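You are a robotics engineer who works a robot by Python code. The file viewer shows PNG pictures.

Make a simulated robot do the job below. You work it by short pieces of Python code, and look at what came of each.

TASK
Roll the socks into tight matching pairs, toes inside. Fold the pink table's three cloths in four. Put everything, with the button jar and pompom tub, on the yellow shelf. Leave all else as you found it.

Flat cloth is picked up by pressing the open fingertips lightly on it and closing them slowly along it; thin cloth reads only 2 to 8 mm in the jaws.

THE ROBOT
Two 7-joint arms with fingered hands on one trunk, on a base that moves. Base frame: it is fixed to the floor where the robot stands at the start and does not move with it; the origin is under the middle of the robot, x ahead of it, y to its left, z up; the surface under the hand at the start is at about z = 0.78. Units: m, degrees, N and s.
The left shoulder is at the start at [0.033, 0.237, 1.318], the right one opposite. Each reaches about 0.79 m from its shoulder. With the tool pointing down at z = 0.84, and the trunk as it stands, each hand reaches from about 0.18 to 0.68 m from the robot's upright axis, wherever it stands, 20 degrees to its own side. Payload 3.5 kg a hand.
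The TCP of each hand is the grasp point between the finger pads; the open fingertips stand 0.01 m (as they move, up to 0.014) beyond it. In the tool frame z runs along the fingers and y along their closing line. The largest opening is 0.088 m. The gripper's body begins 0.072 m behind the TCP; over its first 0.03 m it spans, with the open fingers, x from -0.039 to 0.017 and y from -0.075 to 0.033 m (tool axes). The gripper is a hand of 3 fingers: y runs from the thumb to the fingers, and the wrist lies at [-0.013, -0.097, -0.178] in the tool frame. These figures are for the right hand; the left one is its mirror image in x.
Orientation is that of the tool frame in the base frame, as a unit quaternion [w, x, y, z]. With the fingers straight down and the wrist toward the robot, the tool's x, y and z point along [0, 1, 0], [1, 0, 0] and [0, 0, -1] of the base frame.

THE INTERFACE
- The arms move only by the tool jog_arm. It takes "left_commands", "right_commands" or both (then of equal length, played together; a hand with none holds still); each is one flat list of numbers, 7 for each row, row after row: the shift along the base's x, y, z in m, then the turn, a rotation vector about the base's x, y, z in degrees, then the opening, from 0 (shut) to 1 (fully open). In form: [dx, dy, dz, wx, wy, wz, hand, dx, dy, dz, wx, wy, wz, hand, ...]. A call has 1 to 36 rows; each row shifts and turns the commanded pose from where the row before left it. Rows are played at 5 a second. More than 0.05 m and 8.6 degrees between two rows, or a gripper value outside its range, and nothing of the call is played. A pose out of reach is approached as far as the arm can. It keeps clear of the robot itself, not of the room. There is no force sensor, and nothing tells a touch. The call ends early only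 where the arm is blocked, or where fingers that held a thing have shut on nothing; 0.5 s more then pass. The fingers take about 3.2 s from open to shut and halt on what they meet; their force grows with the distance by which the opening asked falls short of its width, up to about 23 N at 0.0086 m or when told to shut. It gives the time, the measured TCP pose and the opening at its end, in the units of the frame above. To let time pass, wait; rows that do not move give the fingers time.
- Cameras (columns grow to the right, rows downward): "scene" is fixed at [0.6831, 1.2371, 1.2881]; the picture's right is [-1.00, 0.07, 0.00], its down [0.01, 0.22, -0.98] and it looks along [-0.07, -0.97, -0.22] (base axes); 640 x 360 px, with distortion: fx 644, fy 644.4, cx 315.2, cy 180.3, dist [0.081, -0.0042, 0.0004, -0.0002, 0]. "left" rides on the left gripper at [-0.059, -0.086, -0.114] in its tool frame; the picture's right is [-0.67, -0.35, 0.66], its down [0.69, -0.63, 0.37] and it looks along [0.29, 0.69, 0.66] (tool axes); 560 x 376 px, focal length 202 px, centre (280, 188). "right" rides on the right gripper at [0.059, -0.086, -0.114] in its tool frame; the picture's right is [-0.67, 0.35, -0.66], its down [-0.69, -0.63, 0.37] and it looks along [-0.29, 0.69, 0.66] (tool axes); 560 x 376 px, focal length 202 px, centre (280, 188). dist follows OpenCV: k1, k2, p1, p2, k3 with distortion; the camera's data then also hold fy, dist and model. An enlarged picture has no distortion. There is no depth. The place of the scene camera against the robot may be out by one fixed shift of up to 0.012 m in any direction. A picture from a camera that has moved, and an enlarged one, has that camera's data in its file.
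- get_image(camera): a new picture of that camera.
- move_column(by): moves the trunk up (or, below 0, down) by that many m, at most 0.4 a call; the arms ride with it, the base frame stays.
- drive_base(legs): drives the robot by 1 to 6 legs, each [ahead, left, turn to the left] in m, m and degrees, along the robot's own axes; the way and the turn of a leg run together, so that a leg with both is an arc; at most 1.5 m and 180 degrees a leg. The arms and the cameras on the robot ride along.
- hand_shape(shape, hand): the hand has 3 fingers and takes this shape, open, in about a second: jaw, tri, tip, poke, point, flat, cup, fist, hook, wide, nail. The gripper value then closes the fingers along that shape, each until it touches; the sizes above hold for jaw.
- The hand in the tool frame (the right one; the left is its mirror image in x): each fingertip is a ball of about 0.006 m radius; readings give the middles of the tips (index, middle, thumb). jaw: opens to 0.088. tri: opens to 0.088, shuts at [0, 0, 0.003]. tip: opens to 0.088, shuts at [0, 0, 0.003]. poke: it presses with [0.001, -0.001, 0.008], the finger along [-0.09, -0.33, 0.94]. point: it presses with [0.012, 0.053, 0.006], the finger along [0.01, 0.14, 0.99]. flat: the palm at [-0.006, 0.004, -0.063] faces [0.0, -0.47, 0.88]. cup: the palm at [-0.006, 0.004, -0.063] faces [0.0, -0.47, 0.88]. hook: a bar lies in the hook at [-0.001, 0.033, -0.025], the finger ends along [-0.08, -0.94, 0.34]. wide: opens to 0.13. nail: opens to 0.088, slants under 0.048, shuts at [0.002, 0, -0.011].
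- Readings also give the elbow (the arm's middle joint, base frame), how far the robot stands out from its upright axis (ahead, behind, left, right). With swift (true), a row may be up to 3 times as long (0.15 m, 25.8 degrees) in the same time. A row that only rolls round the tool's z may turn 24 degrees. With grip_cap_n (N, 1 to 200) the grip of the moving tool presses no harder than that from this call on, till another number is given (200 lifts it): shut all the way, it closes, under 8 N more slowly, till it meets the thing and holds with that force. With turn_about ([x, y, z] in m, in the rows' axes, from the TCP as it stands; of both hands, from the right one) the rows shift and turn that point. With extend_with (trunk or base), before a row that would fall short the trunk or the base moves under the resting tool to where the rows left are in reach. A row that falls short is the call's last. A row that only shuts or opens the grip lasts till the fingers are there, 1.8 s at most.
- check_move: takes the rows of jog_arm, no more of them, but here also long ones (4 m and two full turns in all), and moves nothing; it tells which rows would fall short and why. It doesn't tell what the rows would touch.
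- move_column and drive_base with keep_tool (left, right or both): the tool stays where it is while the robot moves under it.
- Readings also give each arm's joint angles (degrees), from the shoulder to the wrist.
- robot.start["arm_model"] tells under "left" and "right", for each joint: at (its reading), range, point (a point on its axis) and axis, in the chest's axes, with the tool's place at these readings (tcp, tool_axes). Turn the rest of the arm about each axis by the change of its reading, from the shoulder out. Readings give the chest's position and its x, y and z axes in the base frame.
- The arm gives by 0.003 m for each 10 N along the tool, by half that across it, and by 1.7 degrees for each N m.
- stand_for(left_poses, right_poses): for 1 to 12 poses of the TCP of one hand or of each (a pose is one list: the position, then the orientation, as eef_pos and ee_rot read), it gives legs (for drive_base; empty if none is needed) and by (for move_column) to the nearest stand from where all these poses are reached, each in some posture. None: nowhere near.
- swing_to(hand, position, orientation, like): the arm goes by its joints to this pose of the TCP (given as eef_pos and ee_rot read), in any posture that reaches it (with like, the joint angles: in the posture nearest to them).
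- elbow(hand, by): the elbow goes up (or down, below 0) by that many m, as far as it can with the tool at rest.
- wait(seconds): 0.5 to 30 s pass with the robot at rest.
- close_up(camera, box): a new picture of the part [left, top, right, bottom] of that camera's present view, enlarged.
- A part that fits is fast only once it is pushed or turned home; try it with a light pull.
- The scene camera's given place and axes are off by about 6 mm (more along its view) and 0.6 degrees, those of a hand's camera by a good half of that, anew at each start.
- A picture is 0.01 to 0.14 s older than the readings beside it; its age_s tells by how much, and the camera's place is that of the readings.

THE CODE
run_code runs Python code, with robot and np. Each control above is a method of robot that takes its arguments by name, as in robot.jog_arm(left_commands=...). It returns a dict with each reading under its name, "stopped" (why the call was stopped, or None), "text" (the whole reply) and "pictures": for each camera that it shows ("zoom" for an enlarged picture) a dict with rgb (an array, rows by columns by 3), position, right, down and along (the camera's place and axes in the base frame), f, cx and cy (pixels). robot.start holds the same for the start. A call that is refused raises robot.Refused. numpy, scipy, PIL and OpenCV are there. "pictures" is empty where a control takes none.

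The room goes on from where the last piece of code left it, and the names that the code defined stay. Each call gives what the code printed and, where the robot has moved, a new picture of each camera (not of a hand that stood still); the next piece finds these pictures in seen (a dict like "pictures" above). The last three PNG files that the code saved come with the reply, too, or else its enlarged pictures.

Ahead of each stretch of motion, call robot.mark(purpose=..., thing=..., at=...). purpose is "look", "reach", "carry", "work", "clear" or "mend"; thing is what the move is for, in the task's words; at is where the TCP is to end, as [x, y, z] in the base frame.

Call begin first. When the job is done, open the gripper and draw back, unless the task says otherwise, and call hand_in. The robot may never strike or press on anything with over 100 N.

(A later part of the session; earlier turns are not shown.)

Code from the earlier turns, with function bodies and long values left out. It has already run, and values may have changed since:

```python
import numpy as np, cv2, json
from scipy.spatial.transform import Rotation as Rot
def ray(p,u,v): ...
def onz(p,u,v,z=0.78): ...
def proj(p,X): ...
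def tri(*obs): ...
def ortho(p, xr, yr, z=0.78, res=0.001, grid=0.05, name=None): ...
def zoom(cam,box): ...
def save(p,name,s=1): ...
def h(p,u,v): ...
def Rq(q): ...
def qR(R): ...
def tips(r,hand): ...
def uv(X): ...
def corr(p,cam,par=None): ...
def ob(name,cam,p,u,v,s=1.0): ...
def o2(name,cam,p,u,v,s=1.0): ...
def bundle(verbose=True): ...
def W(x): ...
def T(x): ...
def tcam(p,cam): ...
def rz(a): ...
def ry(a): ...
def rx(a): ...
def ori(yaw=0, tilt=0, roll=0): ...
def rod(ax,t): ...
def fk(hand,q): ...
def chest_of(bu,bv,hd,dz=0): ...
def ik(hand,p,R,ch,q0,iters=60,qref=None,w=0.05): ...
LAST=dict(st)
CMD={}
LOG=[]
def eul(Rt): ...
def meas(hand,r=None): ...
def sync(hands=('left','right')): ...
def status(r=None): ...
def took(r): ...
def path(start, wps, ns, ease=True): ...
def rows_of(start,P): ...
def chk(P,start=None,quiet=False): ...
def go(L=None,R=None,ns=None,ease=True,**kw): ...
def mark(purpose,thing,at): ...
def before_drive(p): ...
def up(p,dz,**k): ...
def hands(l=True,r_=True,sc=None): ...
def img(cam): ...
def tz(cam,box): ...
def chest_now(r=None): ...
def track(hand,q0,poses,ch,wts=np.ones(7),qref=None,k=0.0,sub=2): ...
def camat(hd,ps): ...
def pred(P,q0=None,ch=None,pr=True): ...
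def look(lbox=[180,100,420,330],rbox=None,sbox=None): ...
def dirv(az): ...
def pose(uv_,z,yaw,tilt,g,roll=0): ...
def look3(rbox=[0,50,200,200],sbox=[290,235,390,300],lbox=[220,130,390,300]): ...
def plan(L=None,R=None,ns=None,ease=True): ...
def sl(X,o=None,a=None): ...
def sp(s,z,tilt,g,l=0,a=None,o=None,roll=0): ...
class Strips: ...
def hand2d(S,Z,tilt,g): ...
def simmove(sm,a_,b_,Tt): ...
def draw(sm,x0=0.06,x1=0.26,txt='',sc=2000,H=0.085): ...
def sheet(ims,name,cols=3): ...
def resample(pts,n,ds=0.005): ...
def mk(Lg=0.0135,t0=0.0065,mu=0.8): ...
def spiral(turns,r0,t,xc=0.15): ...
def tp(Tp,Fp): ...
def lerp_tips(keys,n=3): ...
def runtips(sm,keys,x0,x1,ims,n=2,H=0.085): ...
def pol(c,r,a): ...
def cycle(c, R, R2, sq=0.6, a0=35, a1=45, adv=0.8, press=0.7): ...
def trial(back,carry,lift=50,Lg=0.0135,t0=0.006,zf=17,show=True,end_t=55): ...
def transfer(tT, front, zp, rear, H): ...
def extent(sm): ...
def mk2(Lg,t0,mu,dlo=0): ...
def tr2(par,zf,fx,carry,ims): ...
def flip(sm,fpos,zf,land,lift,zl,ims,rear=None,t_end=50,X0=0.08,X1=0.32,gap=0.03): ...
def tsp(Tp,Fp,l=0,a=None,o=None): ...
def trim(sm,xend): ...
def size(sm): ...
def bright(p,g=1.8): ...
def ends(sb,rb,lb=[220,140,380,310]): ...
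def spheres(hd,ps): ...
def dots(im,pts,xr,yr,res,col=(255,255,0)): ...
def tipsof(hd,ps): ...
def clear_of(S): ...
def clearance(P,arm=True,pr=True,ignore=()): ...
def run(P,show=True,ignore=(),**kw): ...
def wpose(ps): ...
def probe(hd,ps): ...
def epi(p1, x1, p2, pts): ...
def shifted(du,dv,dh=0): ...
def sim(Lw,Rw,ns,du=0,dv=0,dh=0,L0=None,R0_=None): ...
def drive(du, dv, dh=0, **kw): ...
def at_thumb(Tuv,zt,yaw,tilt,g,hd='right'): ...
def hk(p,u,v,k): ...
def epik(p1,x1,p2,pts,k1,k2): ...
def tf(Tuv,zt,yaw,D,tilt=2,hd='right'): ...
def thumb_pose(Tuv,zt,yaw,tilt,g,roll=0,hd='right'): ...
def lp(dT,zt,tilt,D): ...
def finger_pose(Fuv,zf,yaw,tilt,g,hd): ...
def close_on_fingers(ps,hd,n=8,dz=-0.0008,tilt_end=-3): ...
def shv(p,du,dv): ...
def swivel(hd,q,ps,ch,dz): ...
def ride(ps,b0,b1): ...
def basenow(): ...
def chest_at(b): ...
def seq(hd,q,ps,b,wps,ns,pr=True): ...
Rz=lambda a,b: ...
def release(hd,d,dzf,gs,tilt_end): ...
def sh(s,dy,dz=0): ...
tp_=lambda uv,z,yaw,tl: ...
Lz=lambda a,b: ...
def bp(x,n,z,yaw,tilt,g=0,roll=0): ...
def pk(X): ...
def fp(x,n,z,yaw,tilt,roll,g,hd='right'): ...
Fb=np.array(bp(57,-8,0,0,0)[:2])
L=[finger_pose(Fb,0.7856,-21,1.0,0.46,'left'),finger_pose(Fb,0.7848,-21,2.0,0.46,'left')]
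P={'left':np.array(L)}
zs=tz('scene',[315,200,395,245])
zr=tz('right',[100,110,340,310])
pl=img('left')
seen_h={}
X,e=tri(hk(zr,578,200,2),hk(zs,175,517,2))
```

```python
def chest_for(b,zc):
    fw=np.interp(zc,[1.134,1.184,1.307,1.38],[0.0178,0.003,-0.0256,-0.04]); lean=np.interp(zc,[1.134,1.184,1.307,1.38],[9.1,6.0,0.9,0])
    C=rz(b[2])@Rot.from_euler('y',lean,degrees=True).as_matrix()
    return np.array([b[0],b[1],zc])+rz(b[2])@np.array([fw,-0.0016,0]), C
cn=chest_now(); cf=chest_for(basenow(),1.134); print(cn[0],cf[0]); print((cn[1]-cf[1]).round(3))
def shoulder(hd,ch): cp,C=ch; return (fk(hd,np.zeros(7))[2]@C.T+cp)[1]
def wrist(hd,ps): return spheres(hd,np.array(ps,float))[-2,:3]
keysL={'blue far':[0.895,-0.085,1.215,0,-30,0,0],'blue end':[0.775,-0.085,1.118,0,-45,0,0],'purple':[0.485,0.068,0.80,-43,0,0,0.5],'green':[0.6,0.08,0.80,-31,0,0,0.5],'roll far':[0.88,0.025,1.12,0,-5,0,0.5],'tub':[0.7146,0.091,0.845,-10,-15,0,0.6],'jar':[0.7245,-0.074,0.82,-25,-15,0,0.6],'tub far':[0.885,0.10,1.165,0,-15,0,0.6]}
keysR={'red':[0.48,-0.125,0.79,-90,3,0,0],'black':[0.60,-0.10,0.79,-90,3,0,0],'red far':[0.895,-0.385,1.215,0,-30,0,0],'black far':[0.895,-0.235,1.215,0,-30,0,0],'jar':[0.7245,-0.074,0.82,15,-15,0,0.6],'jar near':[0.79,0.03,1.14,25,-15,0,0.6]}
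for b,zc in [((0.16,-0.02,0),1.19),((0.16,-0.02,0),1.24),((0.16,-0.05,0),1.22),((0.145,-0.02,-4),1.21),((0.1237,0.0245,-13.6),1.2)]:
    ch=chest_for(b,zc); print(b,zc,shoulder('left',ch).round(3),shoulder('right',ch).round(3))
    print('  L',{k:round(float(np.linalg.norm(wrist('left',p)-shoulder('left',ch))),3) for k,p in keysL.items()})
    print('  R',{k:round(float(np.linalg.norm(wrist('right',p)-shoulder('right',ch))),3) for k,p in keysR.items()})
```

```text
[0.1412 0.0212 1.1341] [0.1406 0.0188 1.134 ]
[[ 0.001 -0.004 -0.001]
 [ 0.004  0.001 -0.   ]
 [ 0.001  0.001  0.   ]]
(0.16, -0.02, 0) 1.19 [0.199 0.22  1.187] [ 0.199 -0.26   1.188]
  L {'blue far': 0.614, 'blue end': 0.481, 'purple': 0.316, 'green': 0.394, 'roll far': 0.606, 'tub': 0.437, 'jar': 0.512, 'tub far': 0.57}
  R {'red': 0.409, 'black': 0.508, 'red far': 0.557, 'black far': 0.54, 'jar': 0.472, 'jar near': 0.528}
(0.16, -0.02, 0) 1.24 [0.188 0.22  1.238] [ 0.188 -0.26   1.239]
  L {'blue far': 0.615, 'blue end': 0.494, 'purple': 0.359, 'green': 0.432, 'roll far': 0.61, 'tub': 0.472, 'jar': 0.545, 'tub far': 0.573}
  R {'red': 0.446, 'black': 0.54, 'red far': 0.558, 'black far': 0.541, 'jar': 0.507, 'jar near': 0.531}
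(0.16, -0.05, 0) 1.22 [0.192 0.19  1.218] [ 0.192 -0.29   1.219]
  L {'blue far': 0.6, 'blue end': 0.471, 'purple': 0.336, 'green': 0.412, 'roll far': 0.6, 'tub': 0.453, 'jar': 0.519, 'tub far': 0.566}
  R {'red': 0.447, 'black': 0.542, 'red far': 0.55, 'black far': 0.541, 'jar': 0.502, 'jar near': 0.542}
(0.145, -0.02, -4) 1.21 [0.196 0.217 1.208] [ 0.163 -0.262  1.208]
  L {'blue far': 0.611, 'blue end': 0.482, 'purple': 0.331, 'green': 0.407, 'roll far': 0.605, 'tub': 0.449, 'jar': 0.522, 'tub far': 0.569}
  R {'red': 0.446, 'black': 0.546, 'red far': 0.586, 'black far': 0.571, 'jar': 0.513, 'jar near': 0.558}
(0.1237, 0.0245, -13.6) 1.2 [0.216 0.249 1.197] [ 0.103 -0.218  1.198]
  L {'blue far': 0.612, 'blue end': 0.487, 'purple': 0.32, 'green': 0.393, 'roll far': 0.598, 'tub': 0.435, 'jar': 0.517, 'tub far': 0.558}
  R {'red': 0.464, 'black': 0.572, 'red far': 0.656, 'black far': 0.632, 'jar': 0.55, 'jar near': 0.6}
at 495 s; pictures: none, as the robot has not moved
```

```python
mark('clear','blue cloth',up(CMD['left'],0.066))
r=took(robot.move_column(by=0.066)); sync(); print(r['stopped']); status()
zs=tz('scene',[315,205,395,250]); save(bright(zs,1.4),'a.png',2)
pr_=img('right'); zr=tz('right',[100,170,340,350]); save(bright(zr,1.5),'b.png',2)
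pl=img('left'); im=ortho(pl,(0.44,0.70),(-0.32,-0.02),z=0.787,res=0.0004,grid=0.05); save(im,'c.png')
```

```text
None
t 496.5 base [0.1236 0.0245] -13.6 chest [0.1202 0.0259 1.2029] trunk [-0.278, 0.177]
  left [ 0.5503 -0.1819  0.8544] [-20.9   1.3   0.2] err mm [0. 0. 0.] gap 0.0632 elbow [0.48  0.149 1.069] q [67.8, 9.3, -74.9, 82.3, 55.3, -95.2, 110.2]
  right [ 0.4701 -0.2336  0.8779] [-30.3  -0.1  57.8] err mm [0. 0. 0.] gap 0.0432 elbow [ 0.021 -0.356  0.945] q [-9.6, 32.2, -12.0, 122.8, 50.8, -40.2, 65.7]
at 497 s; pictures: scene, right, left, a.png, b.png, c.png
```

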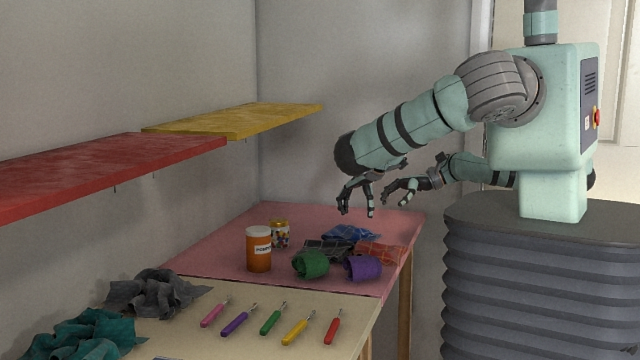

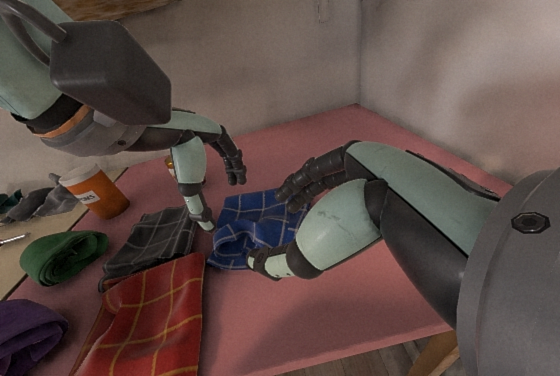

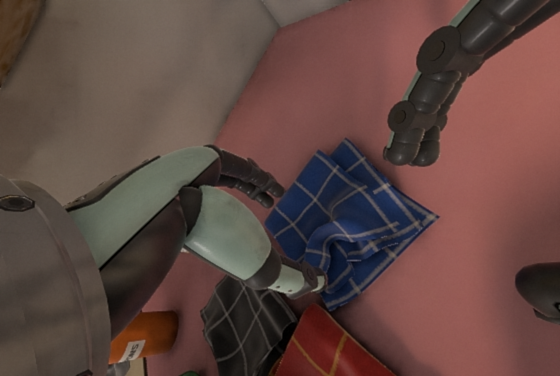

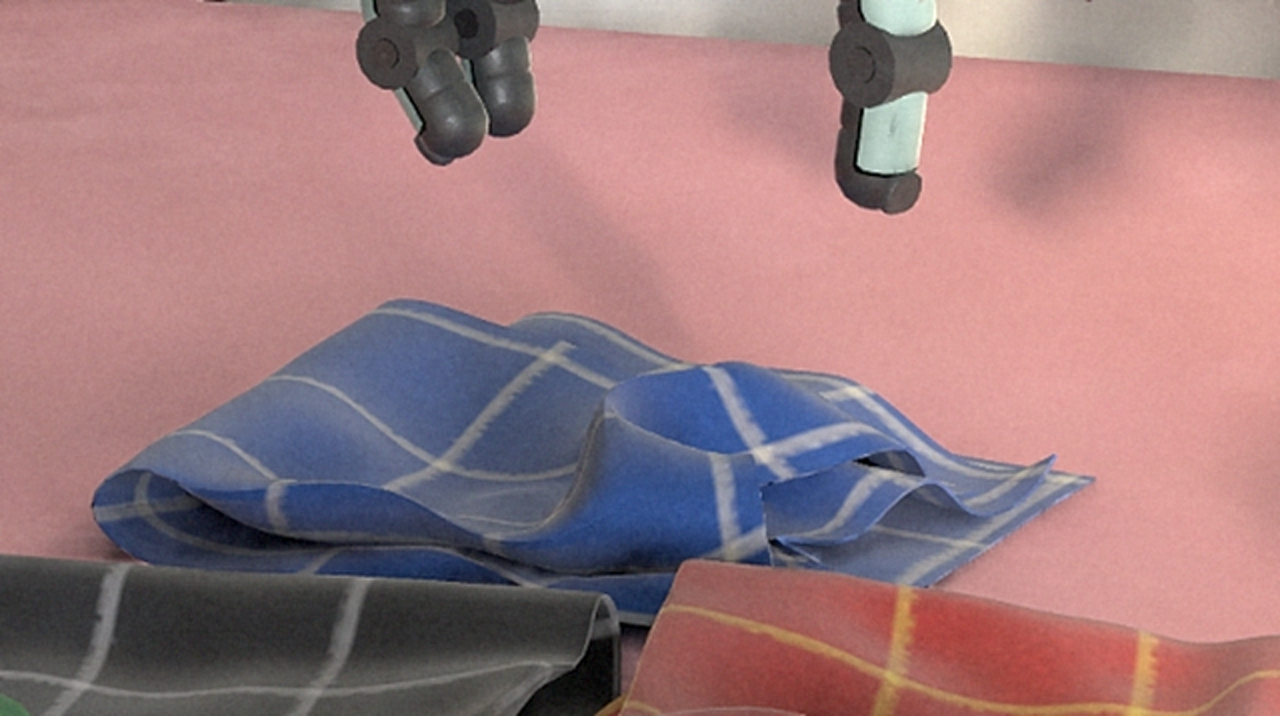

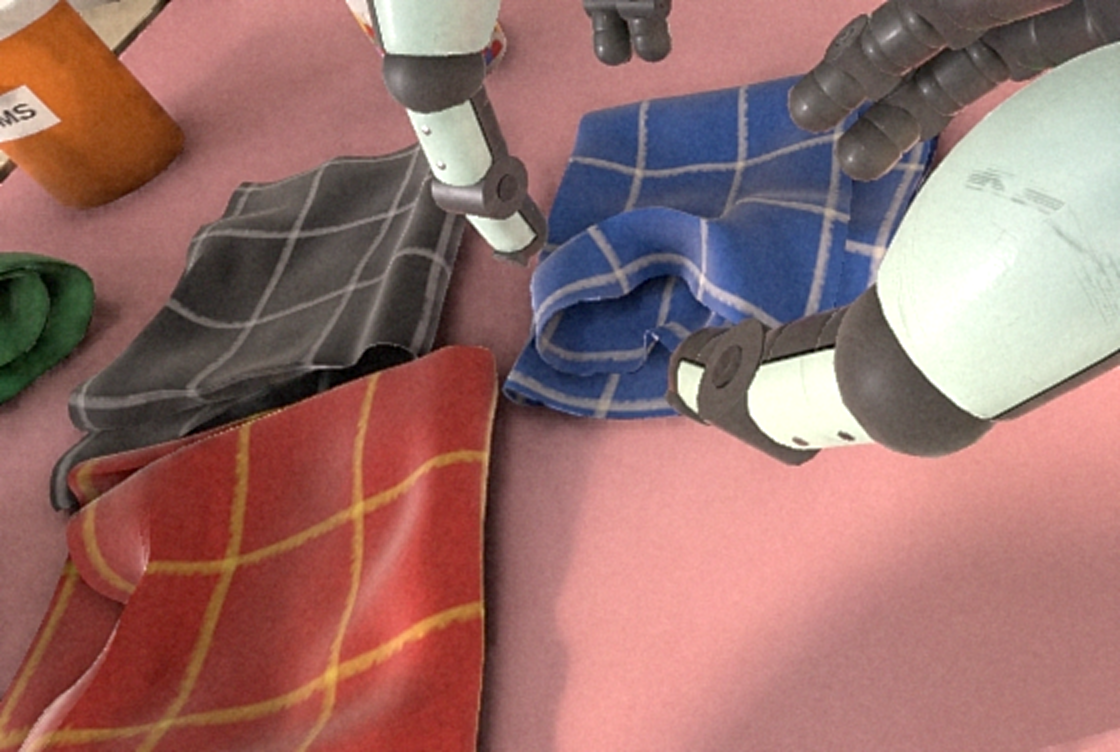

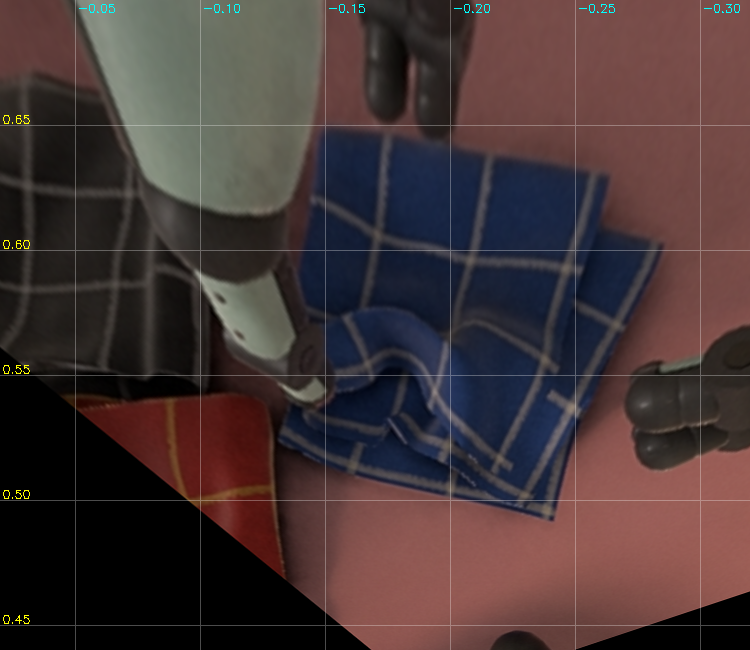

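```python
for a,b,n in [((592,228),(610,412),'stripe top'),((622,280),(722,460),'stripe front'),((705,222),(712,367),'crest stripe'),((700,272),(765,460),'front2'),((545,352),(745,552),'fold corner'),((650,208),(640,380),'crest')]:
    X,e=tri(hk(zr,*a,2),hk(zs,*b,2)); print(n,X.round(3),pk(X),e)
zl=tz('left',[270,180,400,310]); save(bright(zl,1.6),'a.png',2)
```

```text
stripe top [ 0.557 -0.166  0.811] [ 19. -24. 811.] [0.0002, 0.0002]
stripe front [ 0.54  -0.173  0.803] [  6. -11. 803.] [0.0006, 0.0006]
crest stripe [ 0.548 -0.201  0.809] [ 24.  12. 809.] [0.0002, 0.0002]
front2 [ 0.538 -0.195  0.797] [ 13.  10. 797.] [0.0017, 0.0017]
fold corner [ 0.53  -0.147  0.795] [-13. -31. 795.] [0.0006, 0.0006]
crest [ 0.556 -0.185  0.812] [ 26.  -6. 812.] [0.001, 0.001]
at 497 s; pictures: a.png
```

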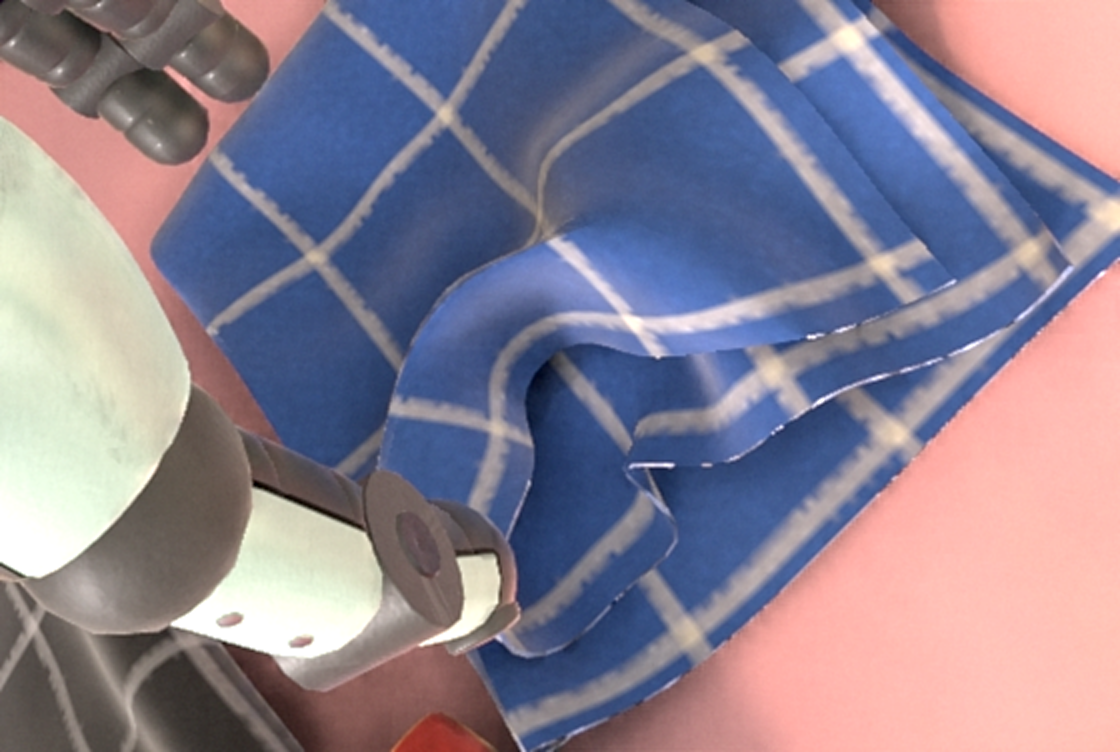

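```python
wl=[finger_pose((0.567,-0.183),0.830,-18,10,0.5,'left'),finger_pose((0.559,-0.180),0.816,-17,14,0.42,'left'),finger_pose((0.549,-0.177),0.803,-17,14,0.42,'left'),finger_pose((0.541,-0.175),0.7875,-17,14,0.42,'left'),finger_pose((0.541,-0.175),0.7875,-17,14,0.42,'left'),finger_pose((0.536,-0.168),0.815,-19,10,0.45,'left'),pose((0.50,-0.11),0.875,-30,2,0.6)]
P=plan(L=wl,ns=[3,1,1,2,1,2,4]); clearance(P)
mark('work','blue cloth',wl[3])
run(P)
zs=tz('scene',[315,205,395,250]); save(bright(zs,1.4),'a.png',2)
pr_=img('right'); zr=tz('right',[160,170,340,290]); save(bright(zr,1.5),'b.png',2)
pl=img('left'); im=ortho(pl,(0.40,0.70),(-0.32,0.04),z=0.787,res=0.0004,grid=0.05); save(im,'c.png')
```

```text
left clear {'red': (0.012, 8)} elbow end [0.5  0.23 1.07] q [  64.   23.  -76.  108.   58. -101.  112.] ikerr 0.0
hand-hand 0.016 6
t 499.9 base [0.1237 0.0245] -13.6 chest [0.1206 0.0261 1.2017] trunk [-0.278, 0.177]
  left [ 0.5    -0.1103  0.8764] [-29.9   2.   -0.2] err mm [ 0.  -0.3  1.4] gap 0.0524 elbow [0.496 0.226 1.065] q [63.5, 23.6, -75.6, 109.6, 58.6, -102.6, 112.2]
  right [ 0.4703 -0.2338  0.8783] [-30.3  -0.2  57.9] err mm [ 0.3 -0.1  0.4] gap 0.0432 elbow [ 0.021 -0.356  0.944] q [-9.6, 32.2, -11.8, 123.1, 50.9, -40.4, 65.9]
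at 500 s; pictures: scene, left, a.png, b.png, c.png
```

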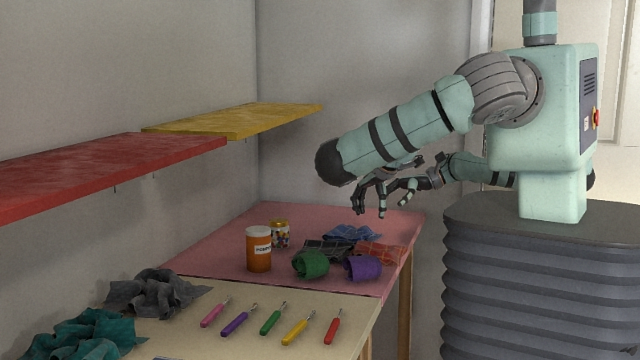

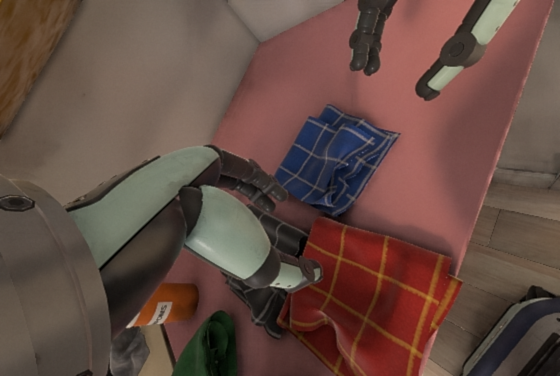

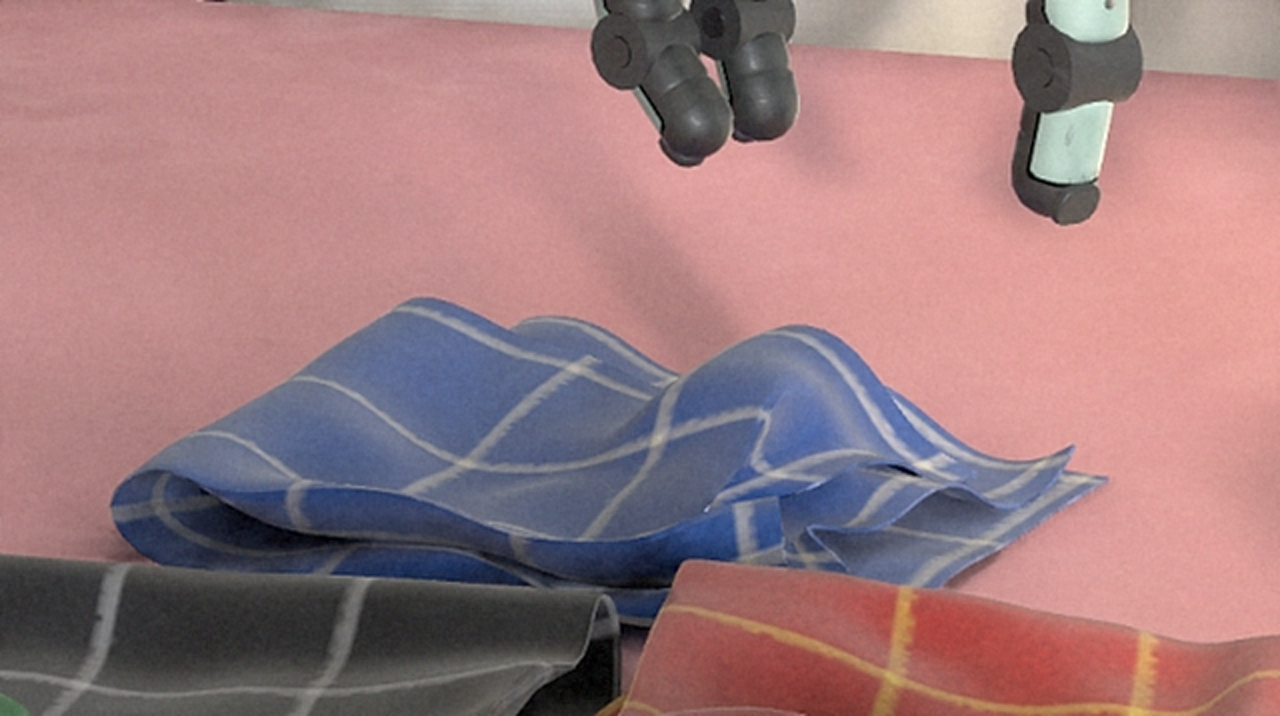

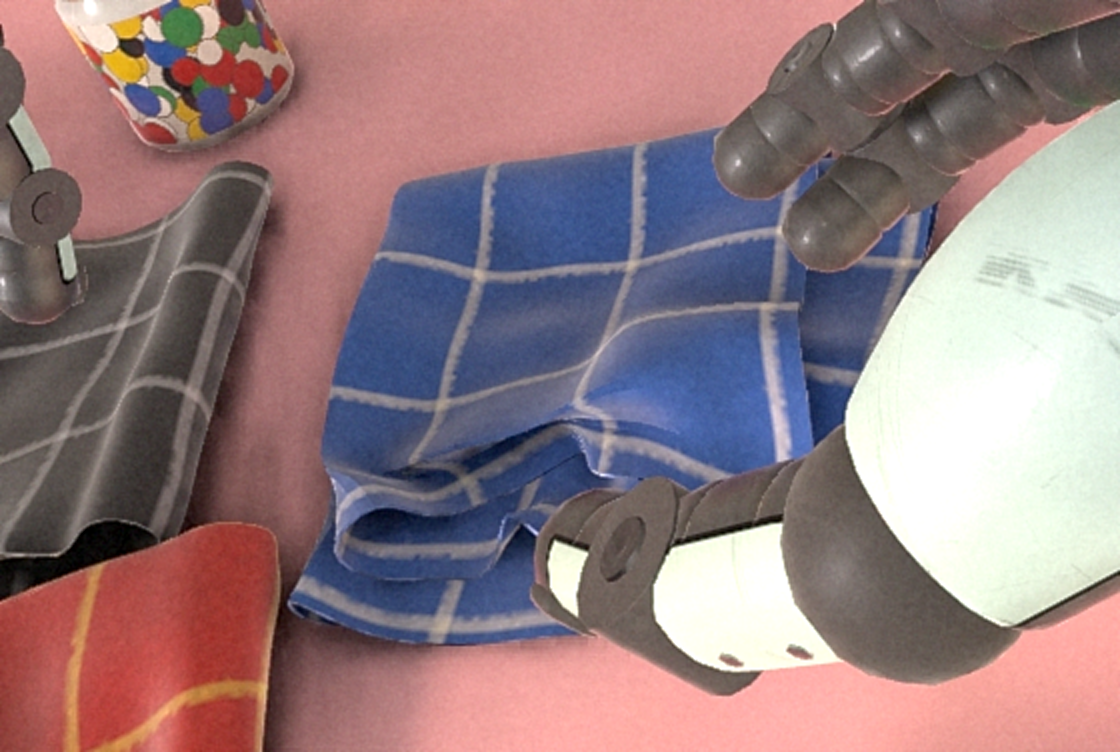

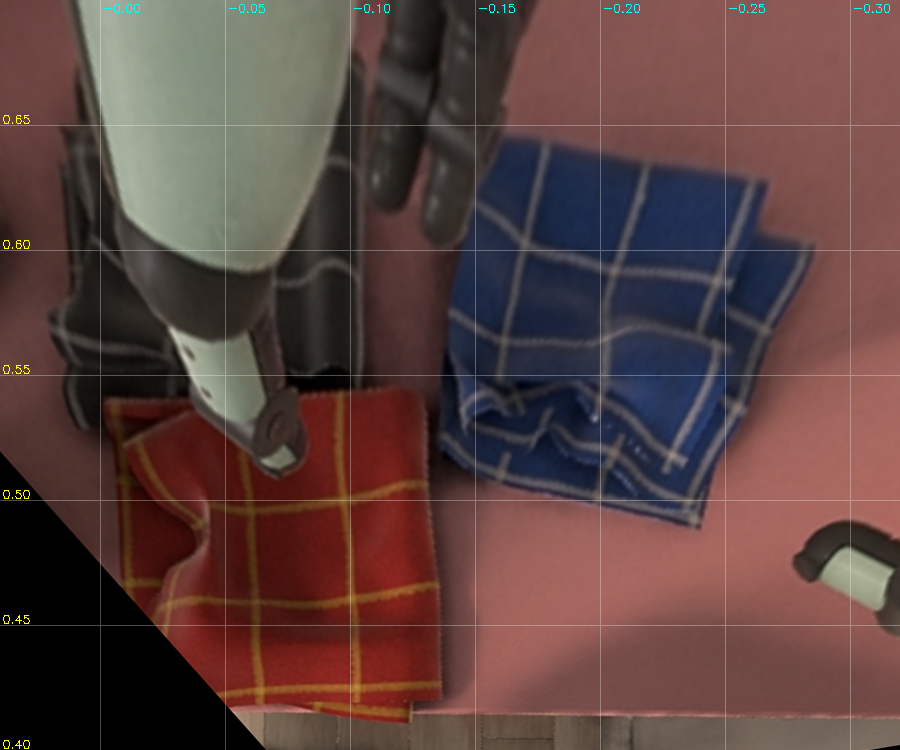

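```python
b0=basenow(); b1=np.array([0.162,-0.025,0.0])
mark('reach','blue cloth',ride(CMD['right'],b0,b1))
r=drive(b1[0]-b0[0],b1[1]-b0[1],b1[2]-b0[2]); status(); print(LAST['stands out'])
pr_=img('right'); pl=img('left')
save(bright(pr_,1.3),'a.png',2); save(bright(pl,1.3),'b.png',2)
im=ortho(pr_,(0.40,0.74),(-0.32,0.04),z=0.787,res=0.0005,grid=0.05); save(im,'c.png')
```

```text
t 501.6 base [ 0.1635 -0.0238] 0.1 chest [ 0.161  -0.0253  1.2016] trunk [-0.277, 0.177]
  left [ 0.5617 -0.0688  0.876 ] [-16.3   2.1  -0.1] err mm [0. 0. 0.] gap 0.0524 elbow [0.478 0.258 1.065] q [63.6, 23.5, -75.5, 109.5, 58.7, -102.6, 112.2]
  right [ 0.562  -0.1952  0.8781] [-16.7   0.1  57.9] err mm [0. 0. 0.] gap 0.0432 elbow [ 0.154 -0.42   0.944] q [-9.5, 32.2, -11.8, 123.0, 51.1, -40.7, 66.1]
[0.46, 0.26, 0.33, 0.47]
at 502 s; pictures: scene, right, left, a.png, b.png, c.png
```

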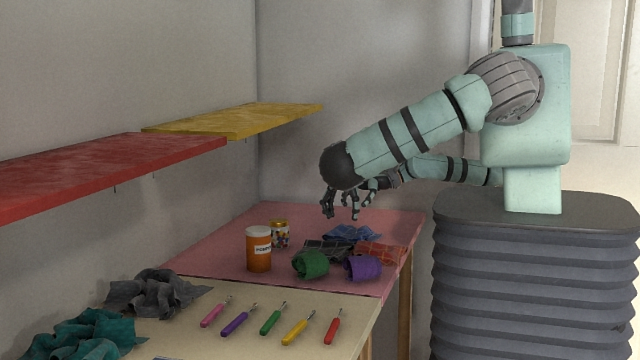

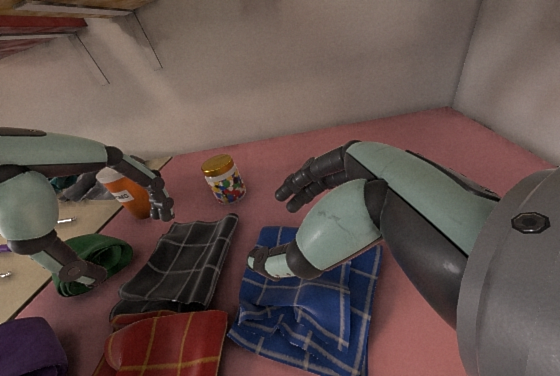

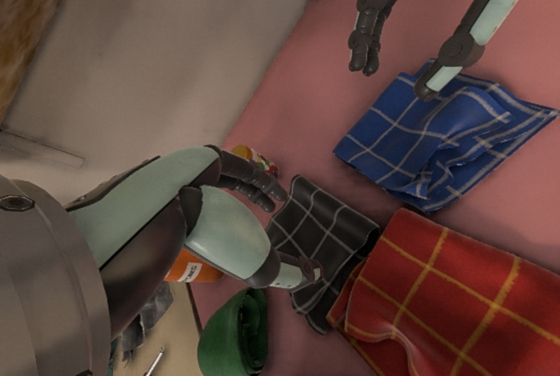

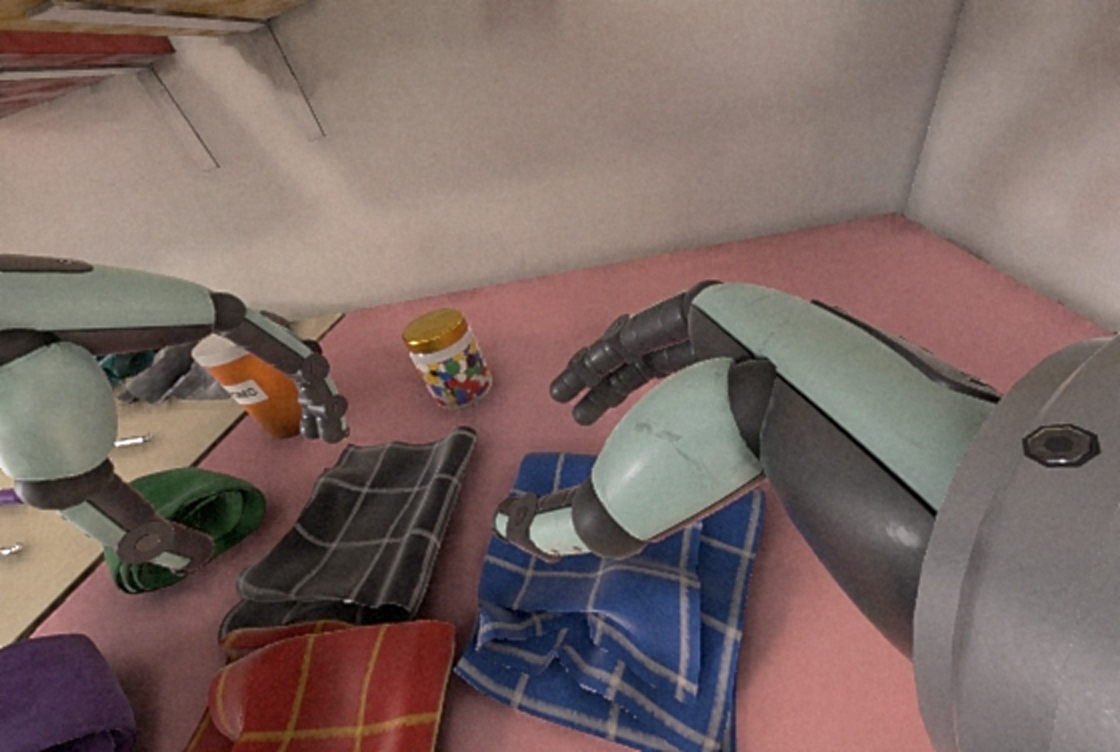

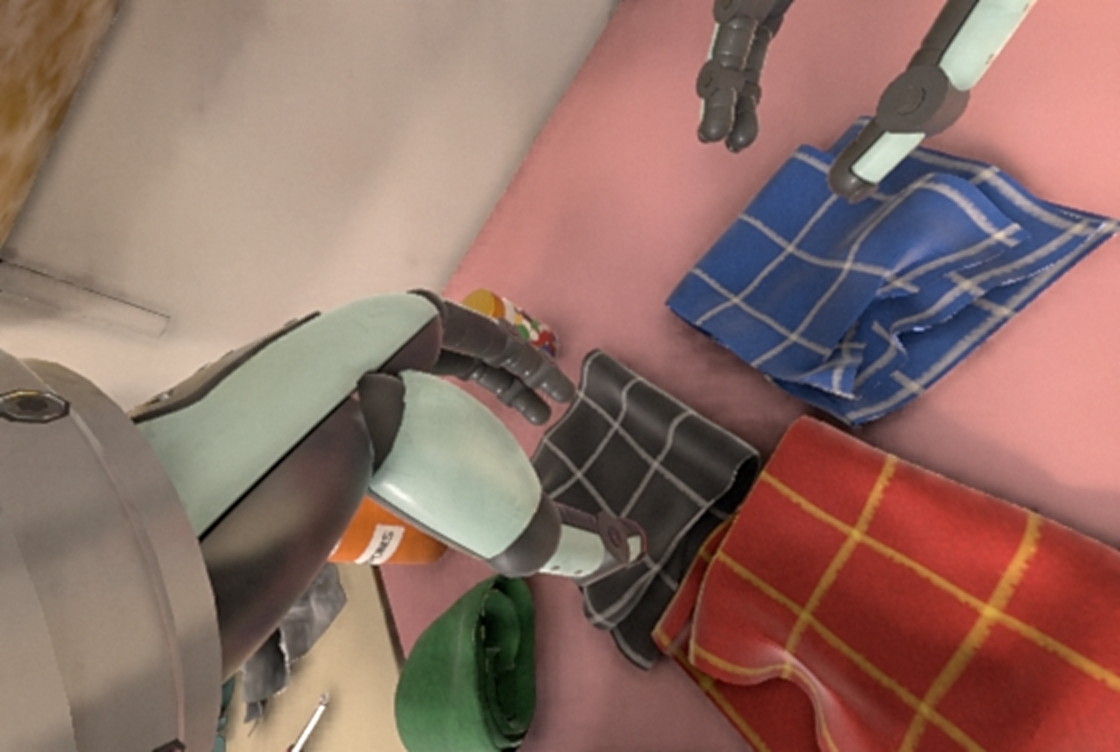

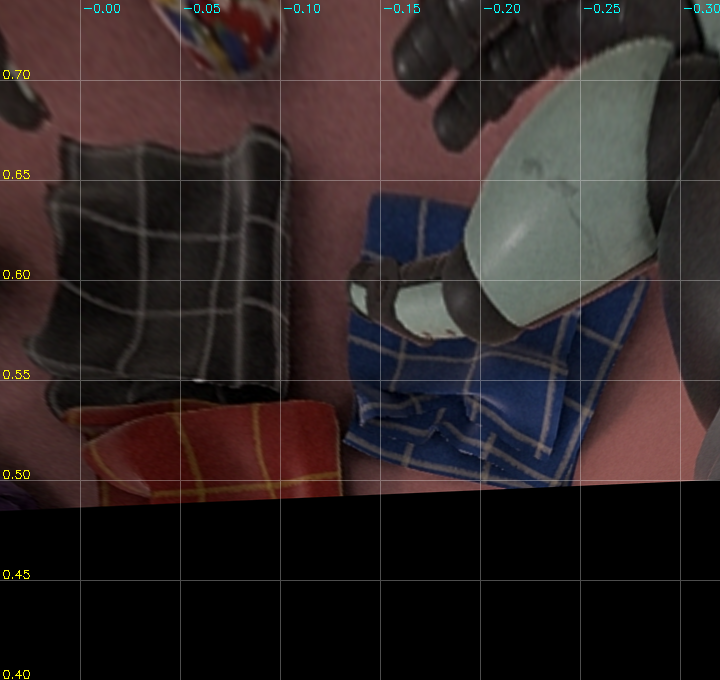

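```python
for a,b,n in [((523,453),(668,303),'fold corner'),((558,455),(695,272),'stripe1'),((455,668),(858,425),'cf')]:
    X,e=tri(hk(pr_,*a,2),hk(pl,*b,2)); print(n,X.round(3),e)
for q in [(668,303),(695,272),(740,220),(800,145),(862,118),(792,248),(737,298)]:
    print(q,onz(pl,q[0]/2,q[1]/2,0.794).round(3))
A=np.array([0.626,-0.207]); d=dirv(-10)[:2]
Th=A-d*0.036
pre=thumb_pose(Th,0.812,-10,3,0.52,0,'right'); print(pre.round(4),tipsof('right',pre).round(4))
wr=[[0.59,-0.212,0.868,-14,0,32,0.5],up(pre,0.02,roll=8),pre]
wl=[pose((0.53,-0.01),0.882,-28,1,0.65),pose((0.495,0.05),0.878,-39,0,0.72),pose((0.485,0.068),0.872,-43,0,0.75)]
P=plan(L=wl,R=wr,ns=[4,4,3]); clearance(P); chk(P)
o=pred(P,pr=False); print([x[2][3].round(3) for x in o['right'][::2]]); print([x[0].round() for x in o['right'][::3]])
```

```text
fold corner [ 0.63  -0.151  0.8  ] [0.0009, 0.0009]
stripe1 [ 0.627 -0.174  0.799] [0.0008, 0.0008]
cf [ 0.518 -0.135  0.793] [0.0005, 0.0005]
(668, 303) [ 0.634 -0.152  0.794]
(695, 272) [ 0.63  -0.175  0.794]
(740, 220) [ 0.624 -0.212  0.794]
(800, 145) [ 0.618 -0.261  0.794]
(862, 118) [ 0.595 -0.277  0.794]
(792, 248) [ 0.586 -0.202  0.794]
(737, 298) [ 0.596 -0.168  0.794]
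[  0.6191  -0.2058   0.8125 -10.       3.       0.       0.52  ] [[ 0.6485 -0.2039  0.808 ]
 [ 0.6454 -0.2216  0.808 ]
 [ 0.5905 -0.2007  0.812 ]]
left clear {'purple': (0.033, 10)} elbow end [0.41 0.42 1.11] q [ 55.  58. -81. 137.  43. -70.  79.] ikerr 0.0
right clear {'wallR': (0.03, 3)} elbow end [ 0.31 -0.38  0.94] q [  20.   28.  -30.  109.   38. -101.   82.] ikerr 0.0
left 11 rows, max step 0.0202 3.5
right 11 rows, max step 0.0137 7.9
every row is in reach
[array([ 0.165, -0.421,  0.943]), array([ 0.204, -0.426,  0.944]), array([ 0.249, -0.42 ,  0.945]), array([ 0.293, -0.404,  0.946]), array([ 0.308, -0.391,  0.945]), array([ 0.313, -0.383,  0.943])]
[array([ -8.,  32., -12., 123.,  50., -46.,  68.]), array([  4.,  34., -15., 123.,  45., -73.,  78.]), array([ 16.,  31., -24., 115.,  44., -93.,  81.]), array([  20.,   28.,  -29.,  110.,   39., -100.,   82.])]
at 502 s; pictures: scene
```

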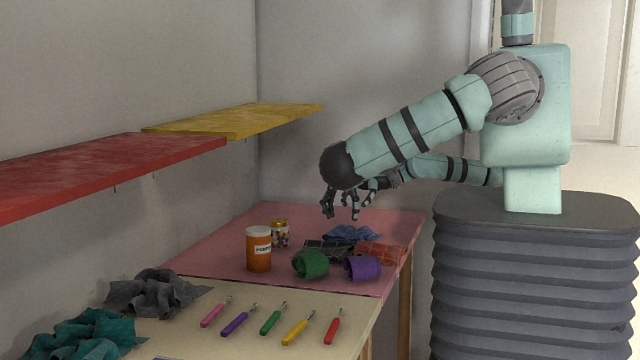

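```python
A=np.array([0.623,-0.207]); Th=A-d*0.036
pre=thumb_pose(Th,0.812,-10,3,0.52,0,'right')
wr=[[0.60,-0.185,0.868,-14,0,32,0.5],up(pre,0.022,roll=8,v=-0.198),pre]
P=plan(L=wl,R=wr,ns=[4,4,3]); clearance(P)
o=pred(P,pr=False); print([x[2][3].round(3) for x in o['right'][::2]])
mark('reach','blue cloth',pre)
run(P)
zs=tz('scene',[300,195,380,245]); save(bright(zs,1.4),'a.png',2)
pr_=img('right'); save(bright(pr_,1.4),'b.png',2)
pl=img('left'); save(bright(pl,1.3),'c.png',2)
```

```text
left clear {'purple': (0.033, 10)} elbow end [0.41 0.42 1.11] q [ 55.  58. -81. 137.  43. -70.  79.] ikerr 0.0
right clear {} elbow end [ 0.31 -0.38  0.94] q [  19.   27.  -29.  110.   37. -101.   81.] ikerr 0.0
[array([ 0.168, -0.416,  0.94 ]), array([ 0.218, -0.405,  0.932]), array([ 0.26 , -0.397,  0.934]), array([ 0.293, -0.39 ,  0.939]), array([ 0.304, -0.383,  0.94 ]), array([ 0.307, -0.379,  0.939])]
t 504.9 base [ 0.1635 -0.0238] 0.1 chest [ 0.1603 -0.0234  1.2018] trunk [-0.277, 0.177]
  left [0.4853 0.0687 0.8719] [-42.7  -0.1  -0.1] err mm [ 0.3  0.7 -0.1] gap 0.0664 elbow [0.406 0.426 1.107] q [53.9, 58.3, -80.4, 137.2, 43.0, -70.2, 79.4]
  right [ 0.6156 -0.2056  0.8125] [-10.    3.   -0.1] err mm [-0.5  0.2  0. ] gap 0.0446 elbow [ 0.305 -0.378  0.938] q [18.9, 26.4, -28.7, 110.1, 36.6, -101.9, 80.3]
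at 505 s; pictures: scene, right, left, a.png, b.png, c.png
```

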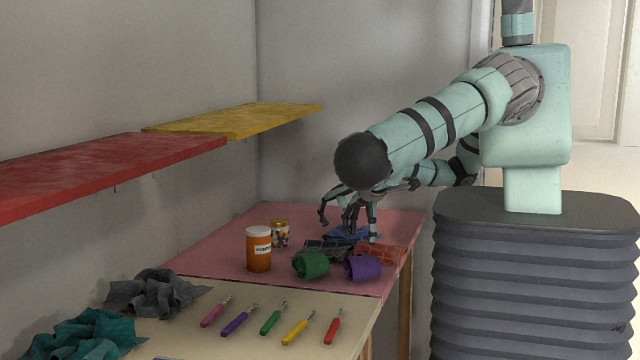

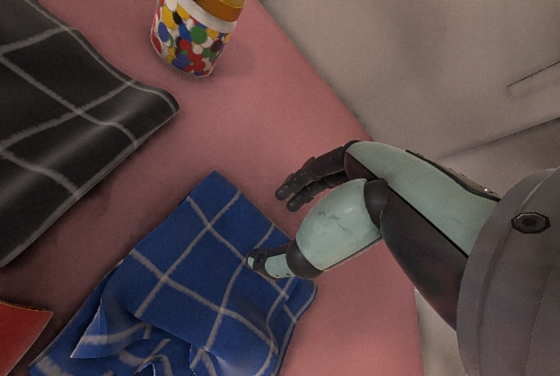

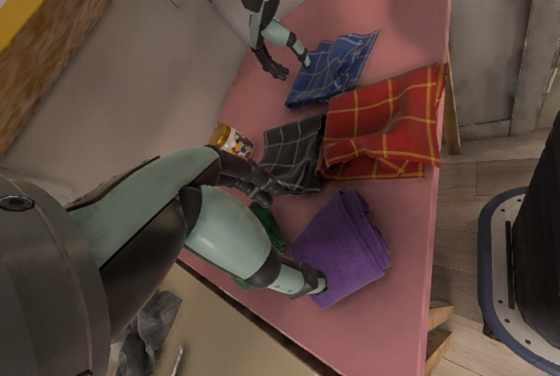

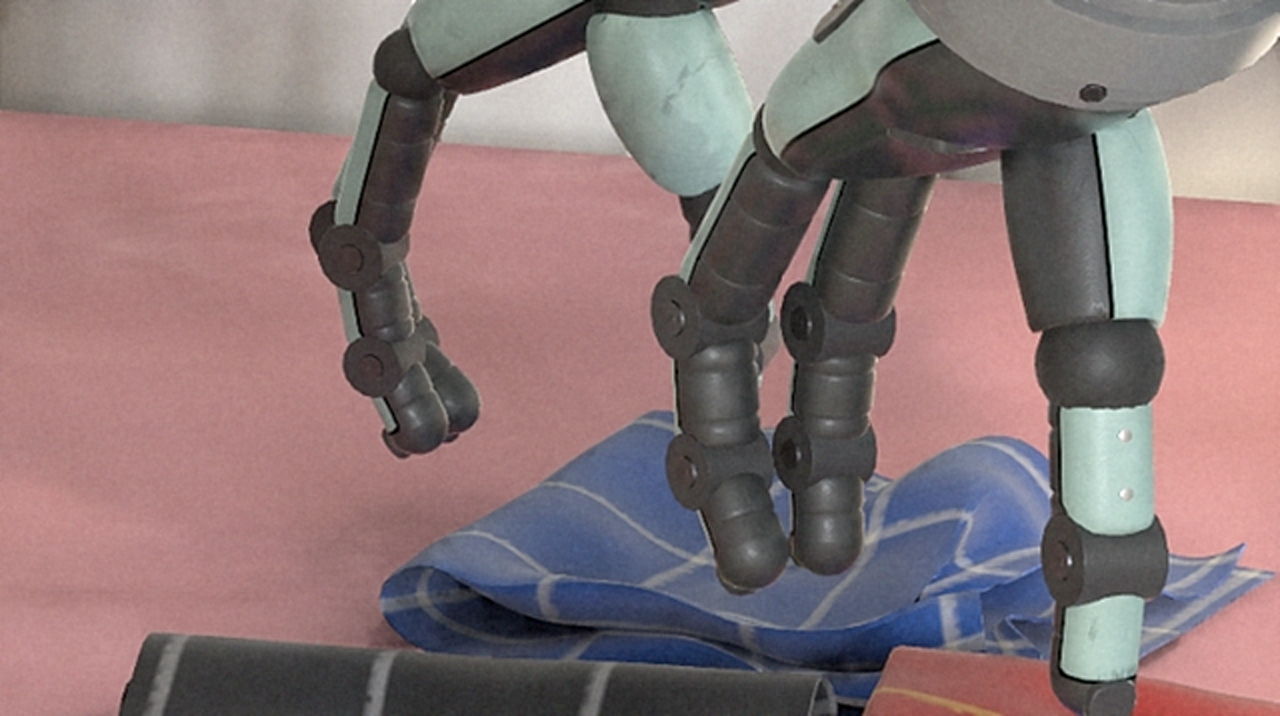

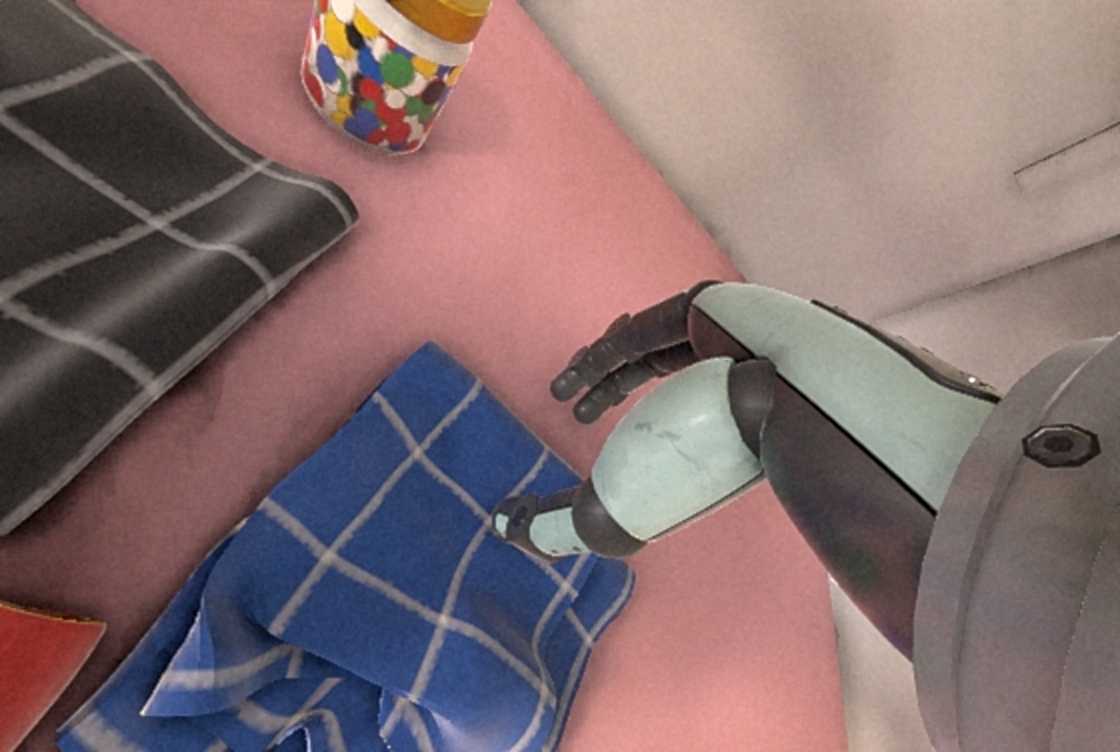

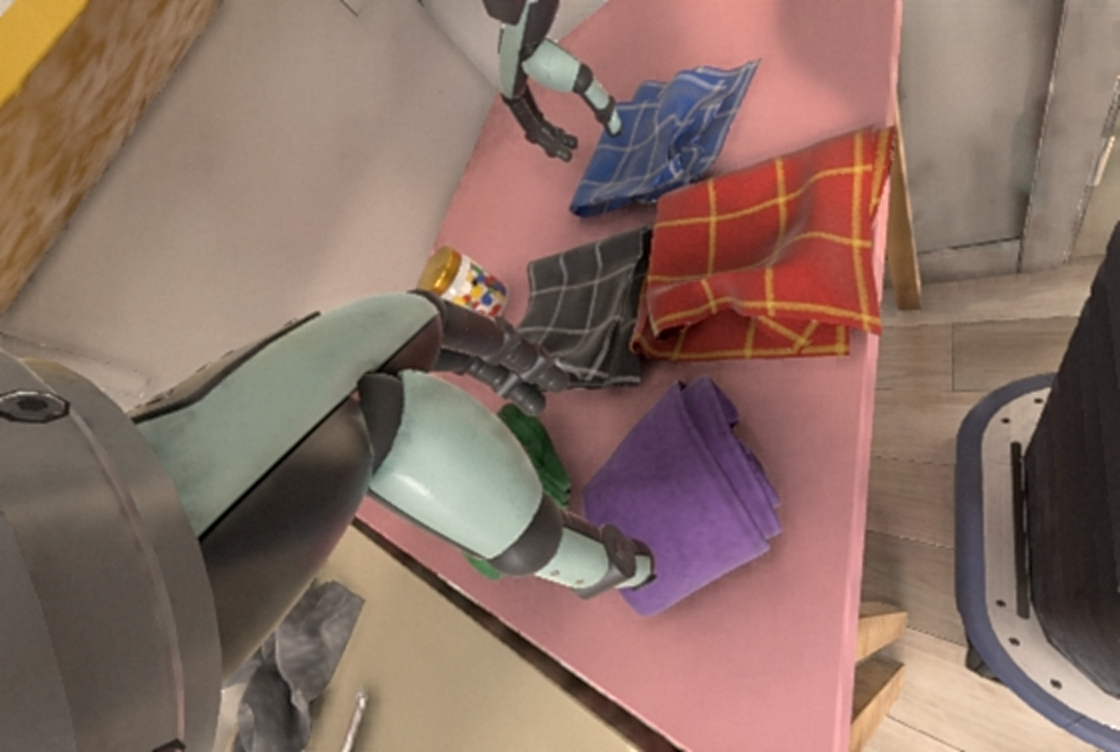

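```python
def scoop(Th,yaw,gs,zt=0.7890,zf=0.7866,hd='right'):
    out=[]
    for g in gs:
        D=0.088*g+0.012; tl=np.degrees(np.arcsin((zt-zf-0.001)/D)); out.append(thumb_pose(Th,zt,yaw,tl,g,0,hd))
    return out
S_=scoop(Th,-10,[0.52,0.46,0.40,0.34,0.28,0.22])
Pn=[up(S_[0],0.012),up(S_[0],0.004)]+S_
P={'right':np.array(Pn)}
mark('reach','blue cloth',Pn[-1])
run(P,grip_cap_n=9)
zs=tz('scene',[305,210,365,248]); save(bright(zs,1.4),'a.png',2)
zr=tz('right',[150,130,370,330]); save(bright(zr,1.5),'b.png',2)
zl=tz('left',[250,20,390,120]); save(bright(zl,1.5),'c.png',2)
```

```text
t 507.0 base [ 0.1635 -0.0238] 0.1 chest [ 0.16   -0.0232  1.2018] trunk [-0.277, 0.177]
  left [0.4851 0.0688 0.8719] [-42.7  -0.1  -0.2] err mm [ 0.1  0.8 -0.1] gap 0.0664 elbow [0.406 0.426 1.107] q [53.9, 58.3, -80.4, 137.2, 43.0, -70.2, 79.4]
  right [ 0.6028 -0.2028  0.7908] [-10.    2.7   0.1] err mm [-0.3  0.7  0.5] gap 0.0219 elbow [ 0.29  -0.379  0.934] q [16.3, 26.5, -30.8, 109.5, 32.3, -97.4, 80.3]
at 507 s; pictures: scene, right, a.png, b.png, c.png
```

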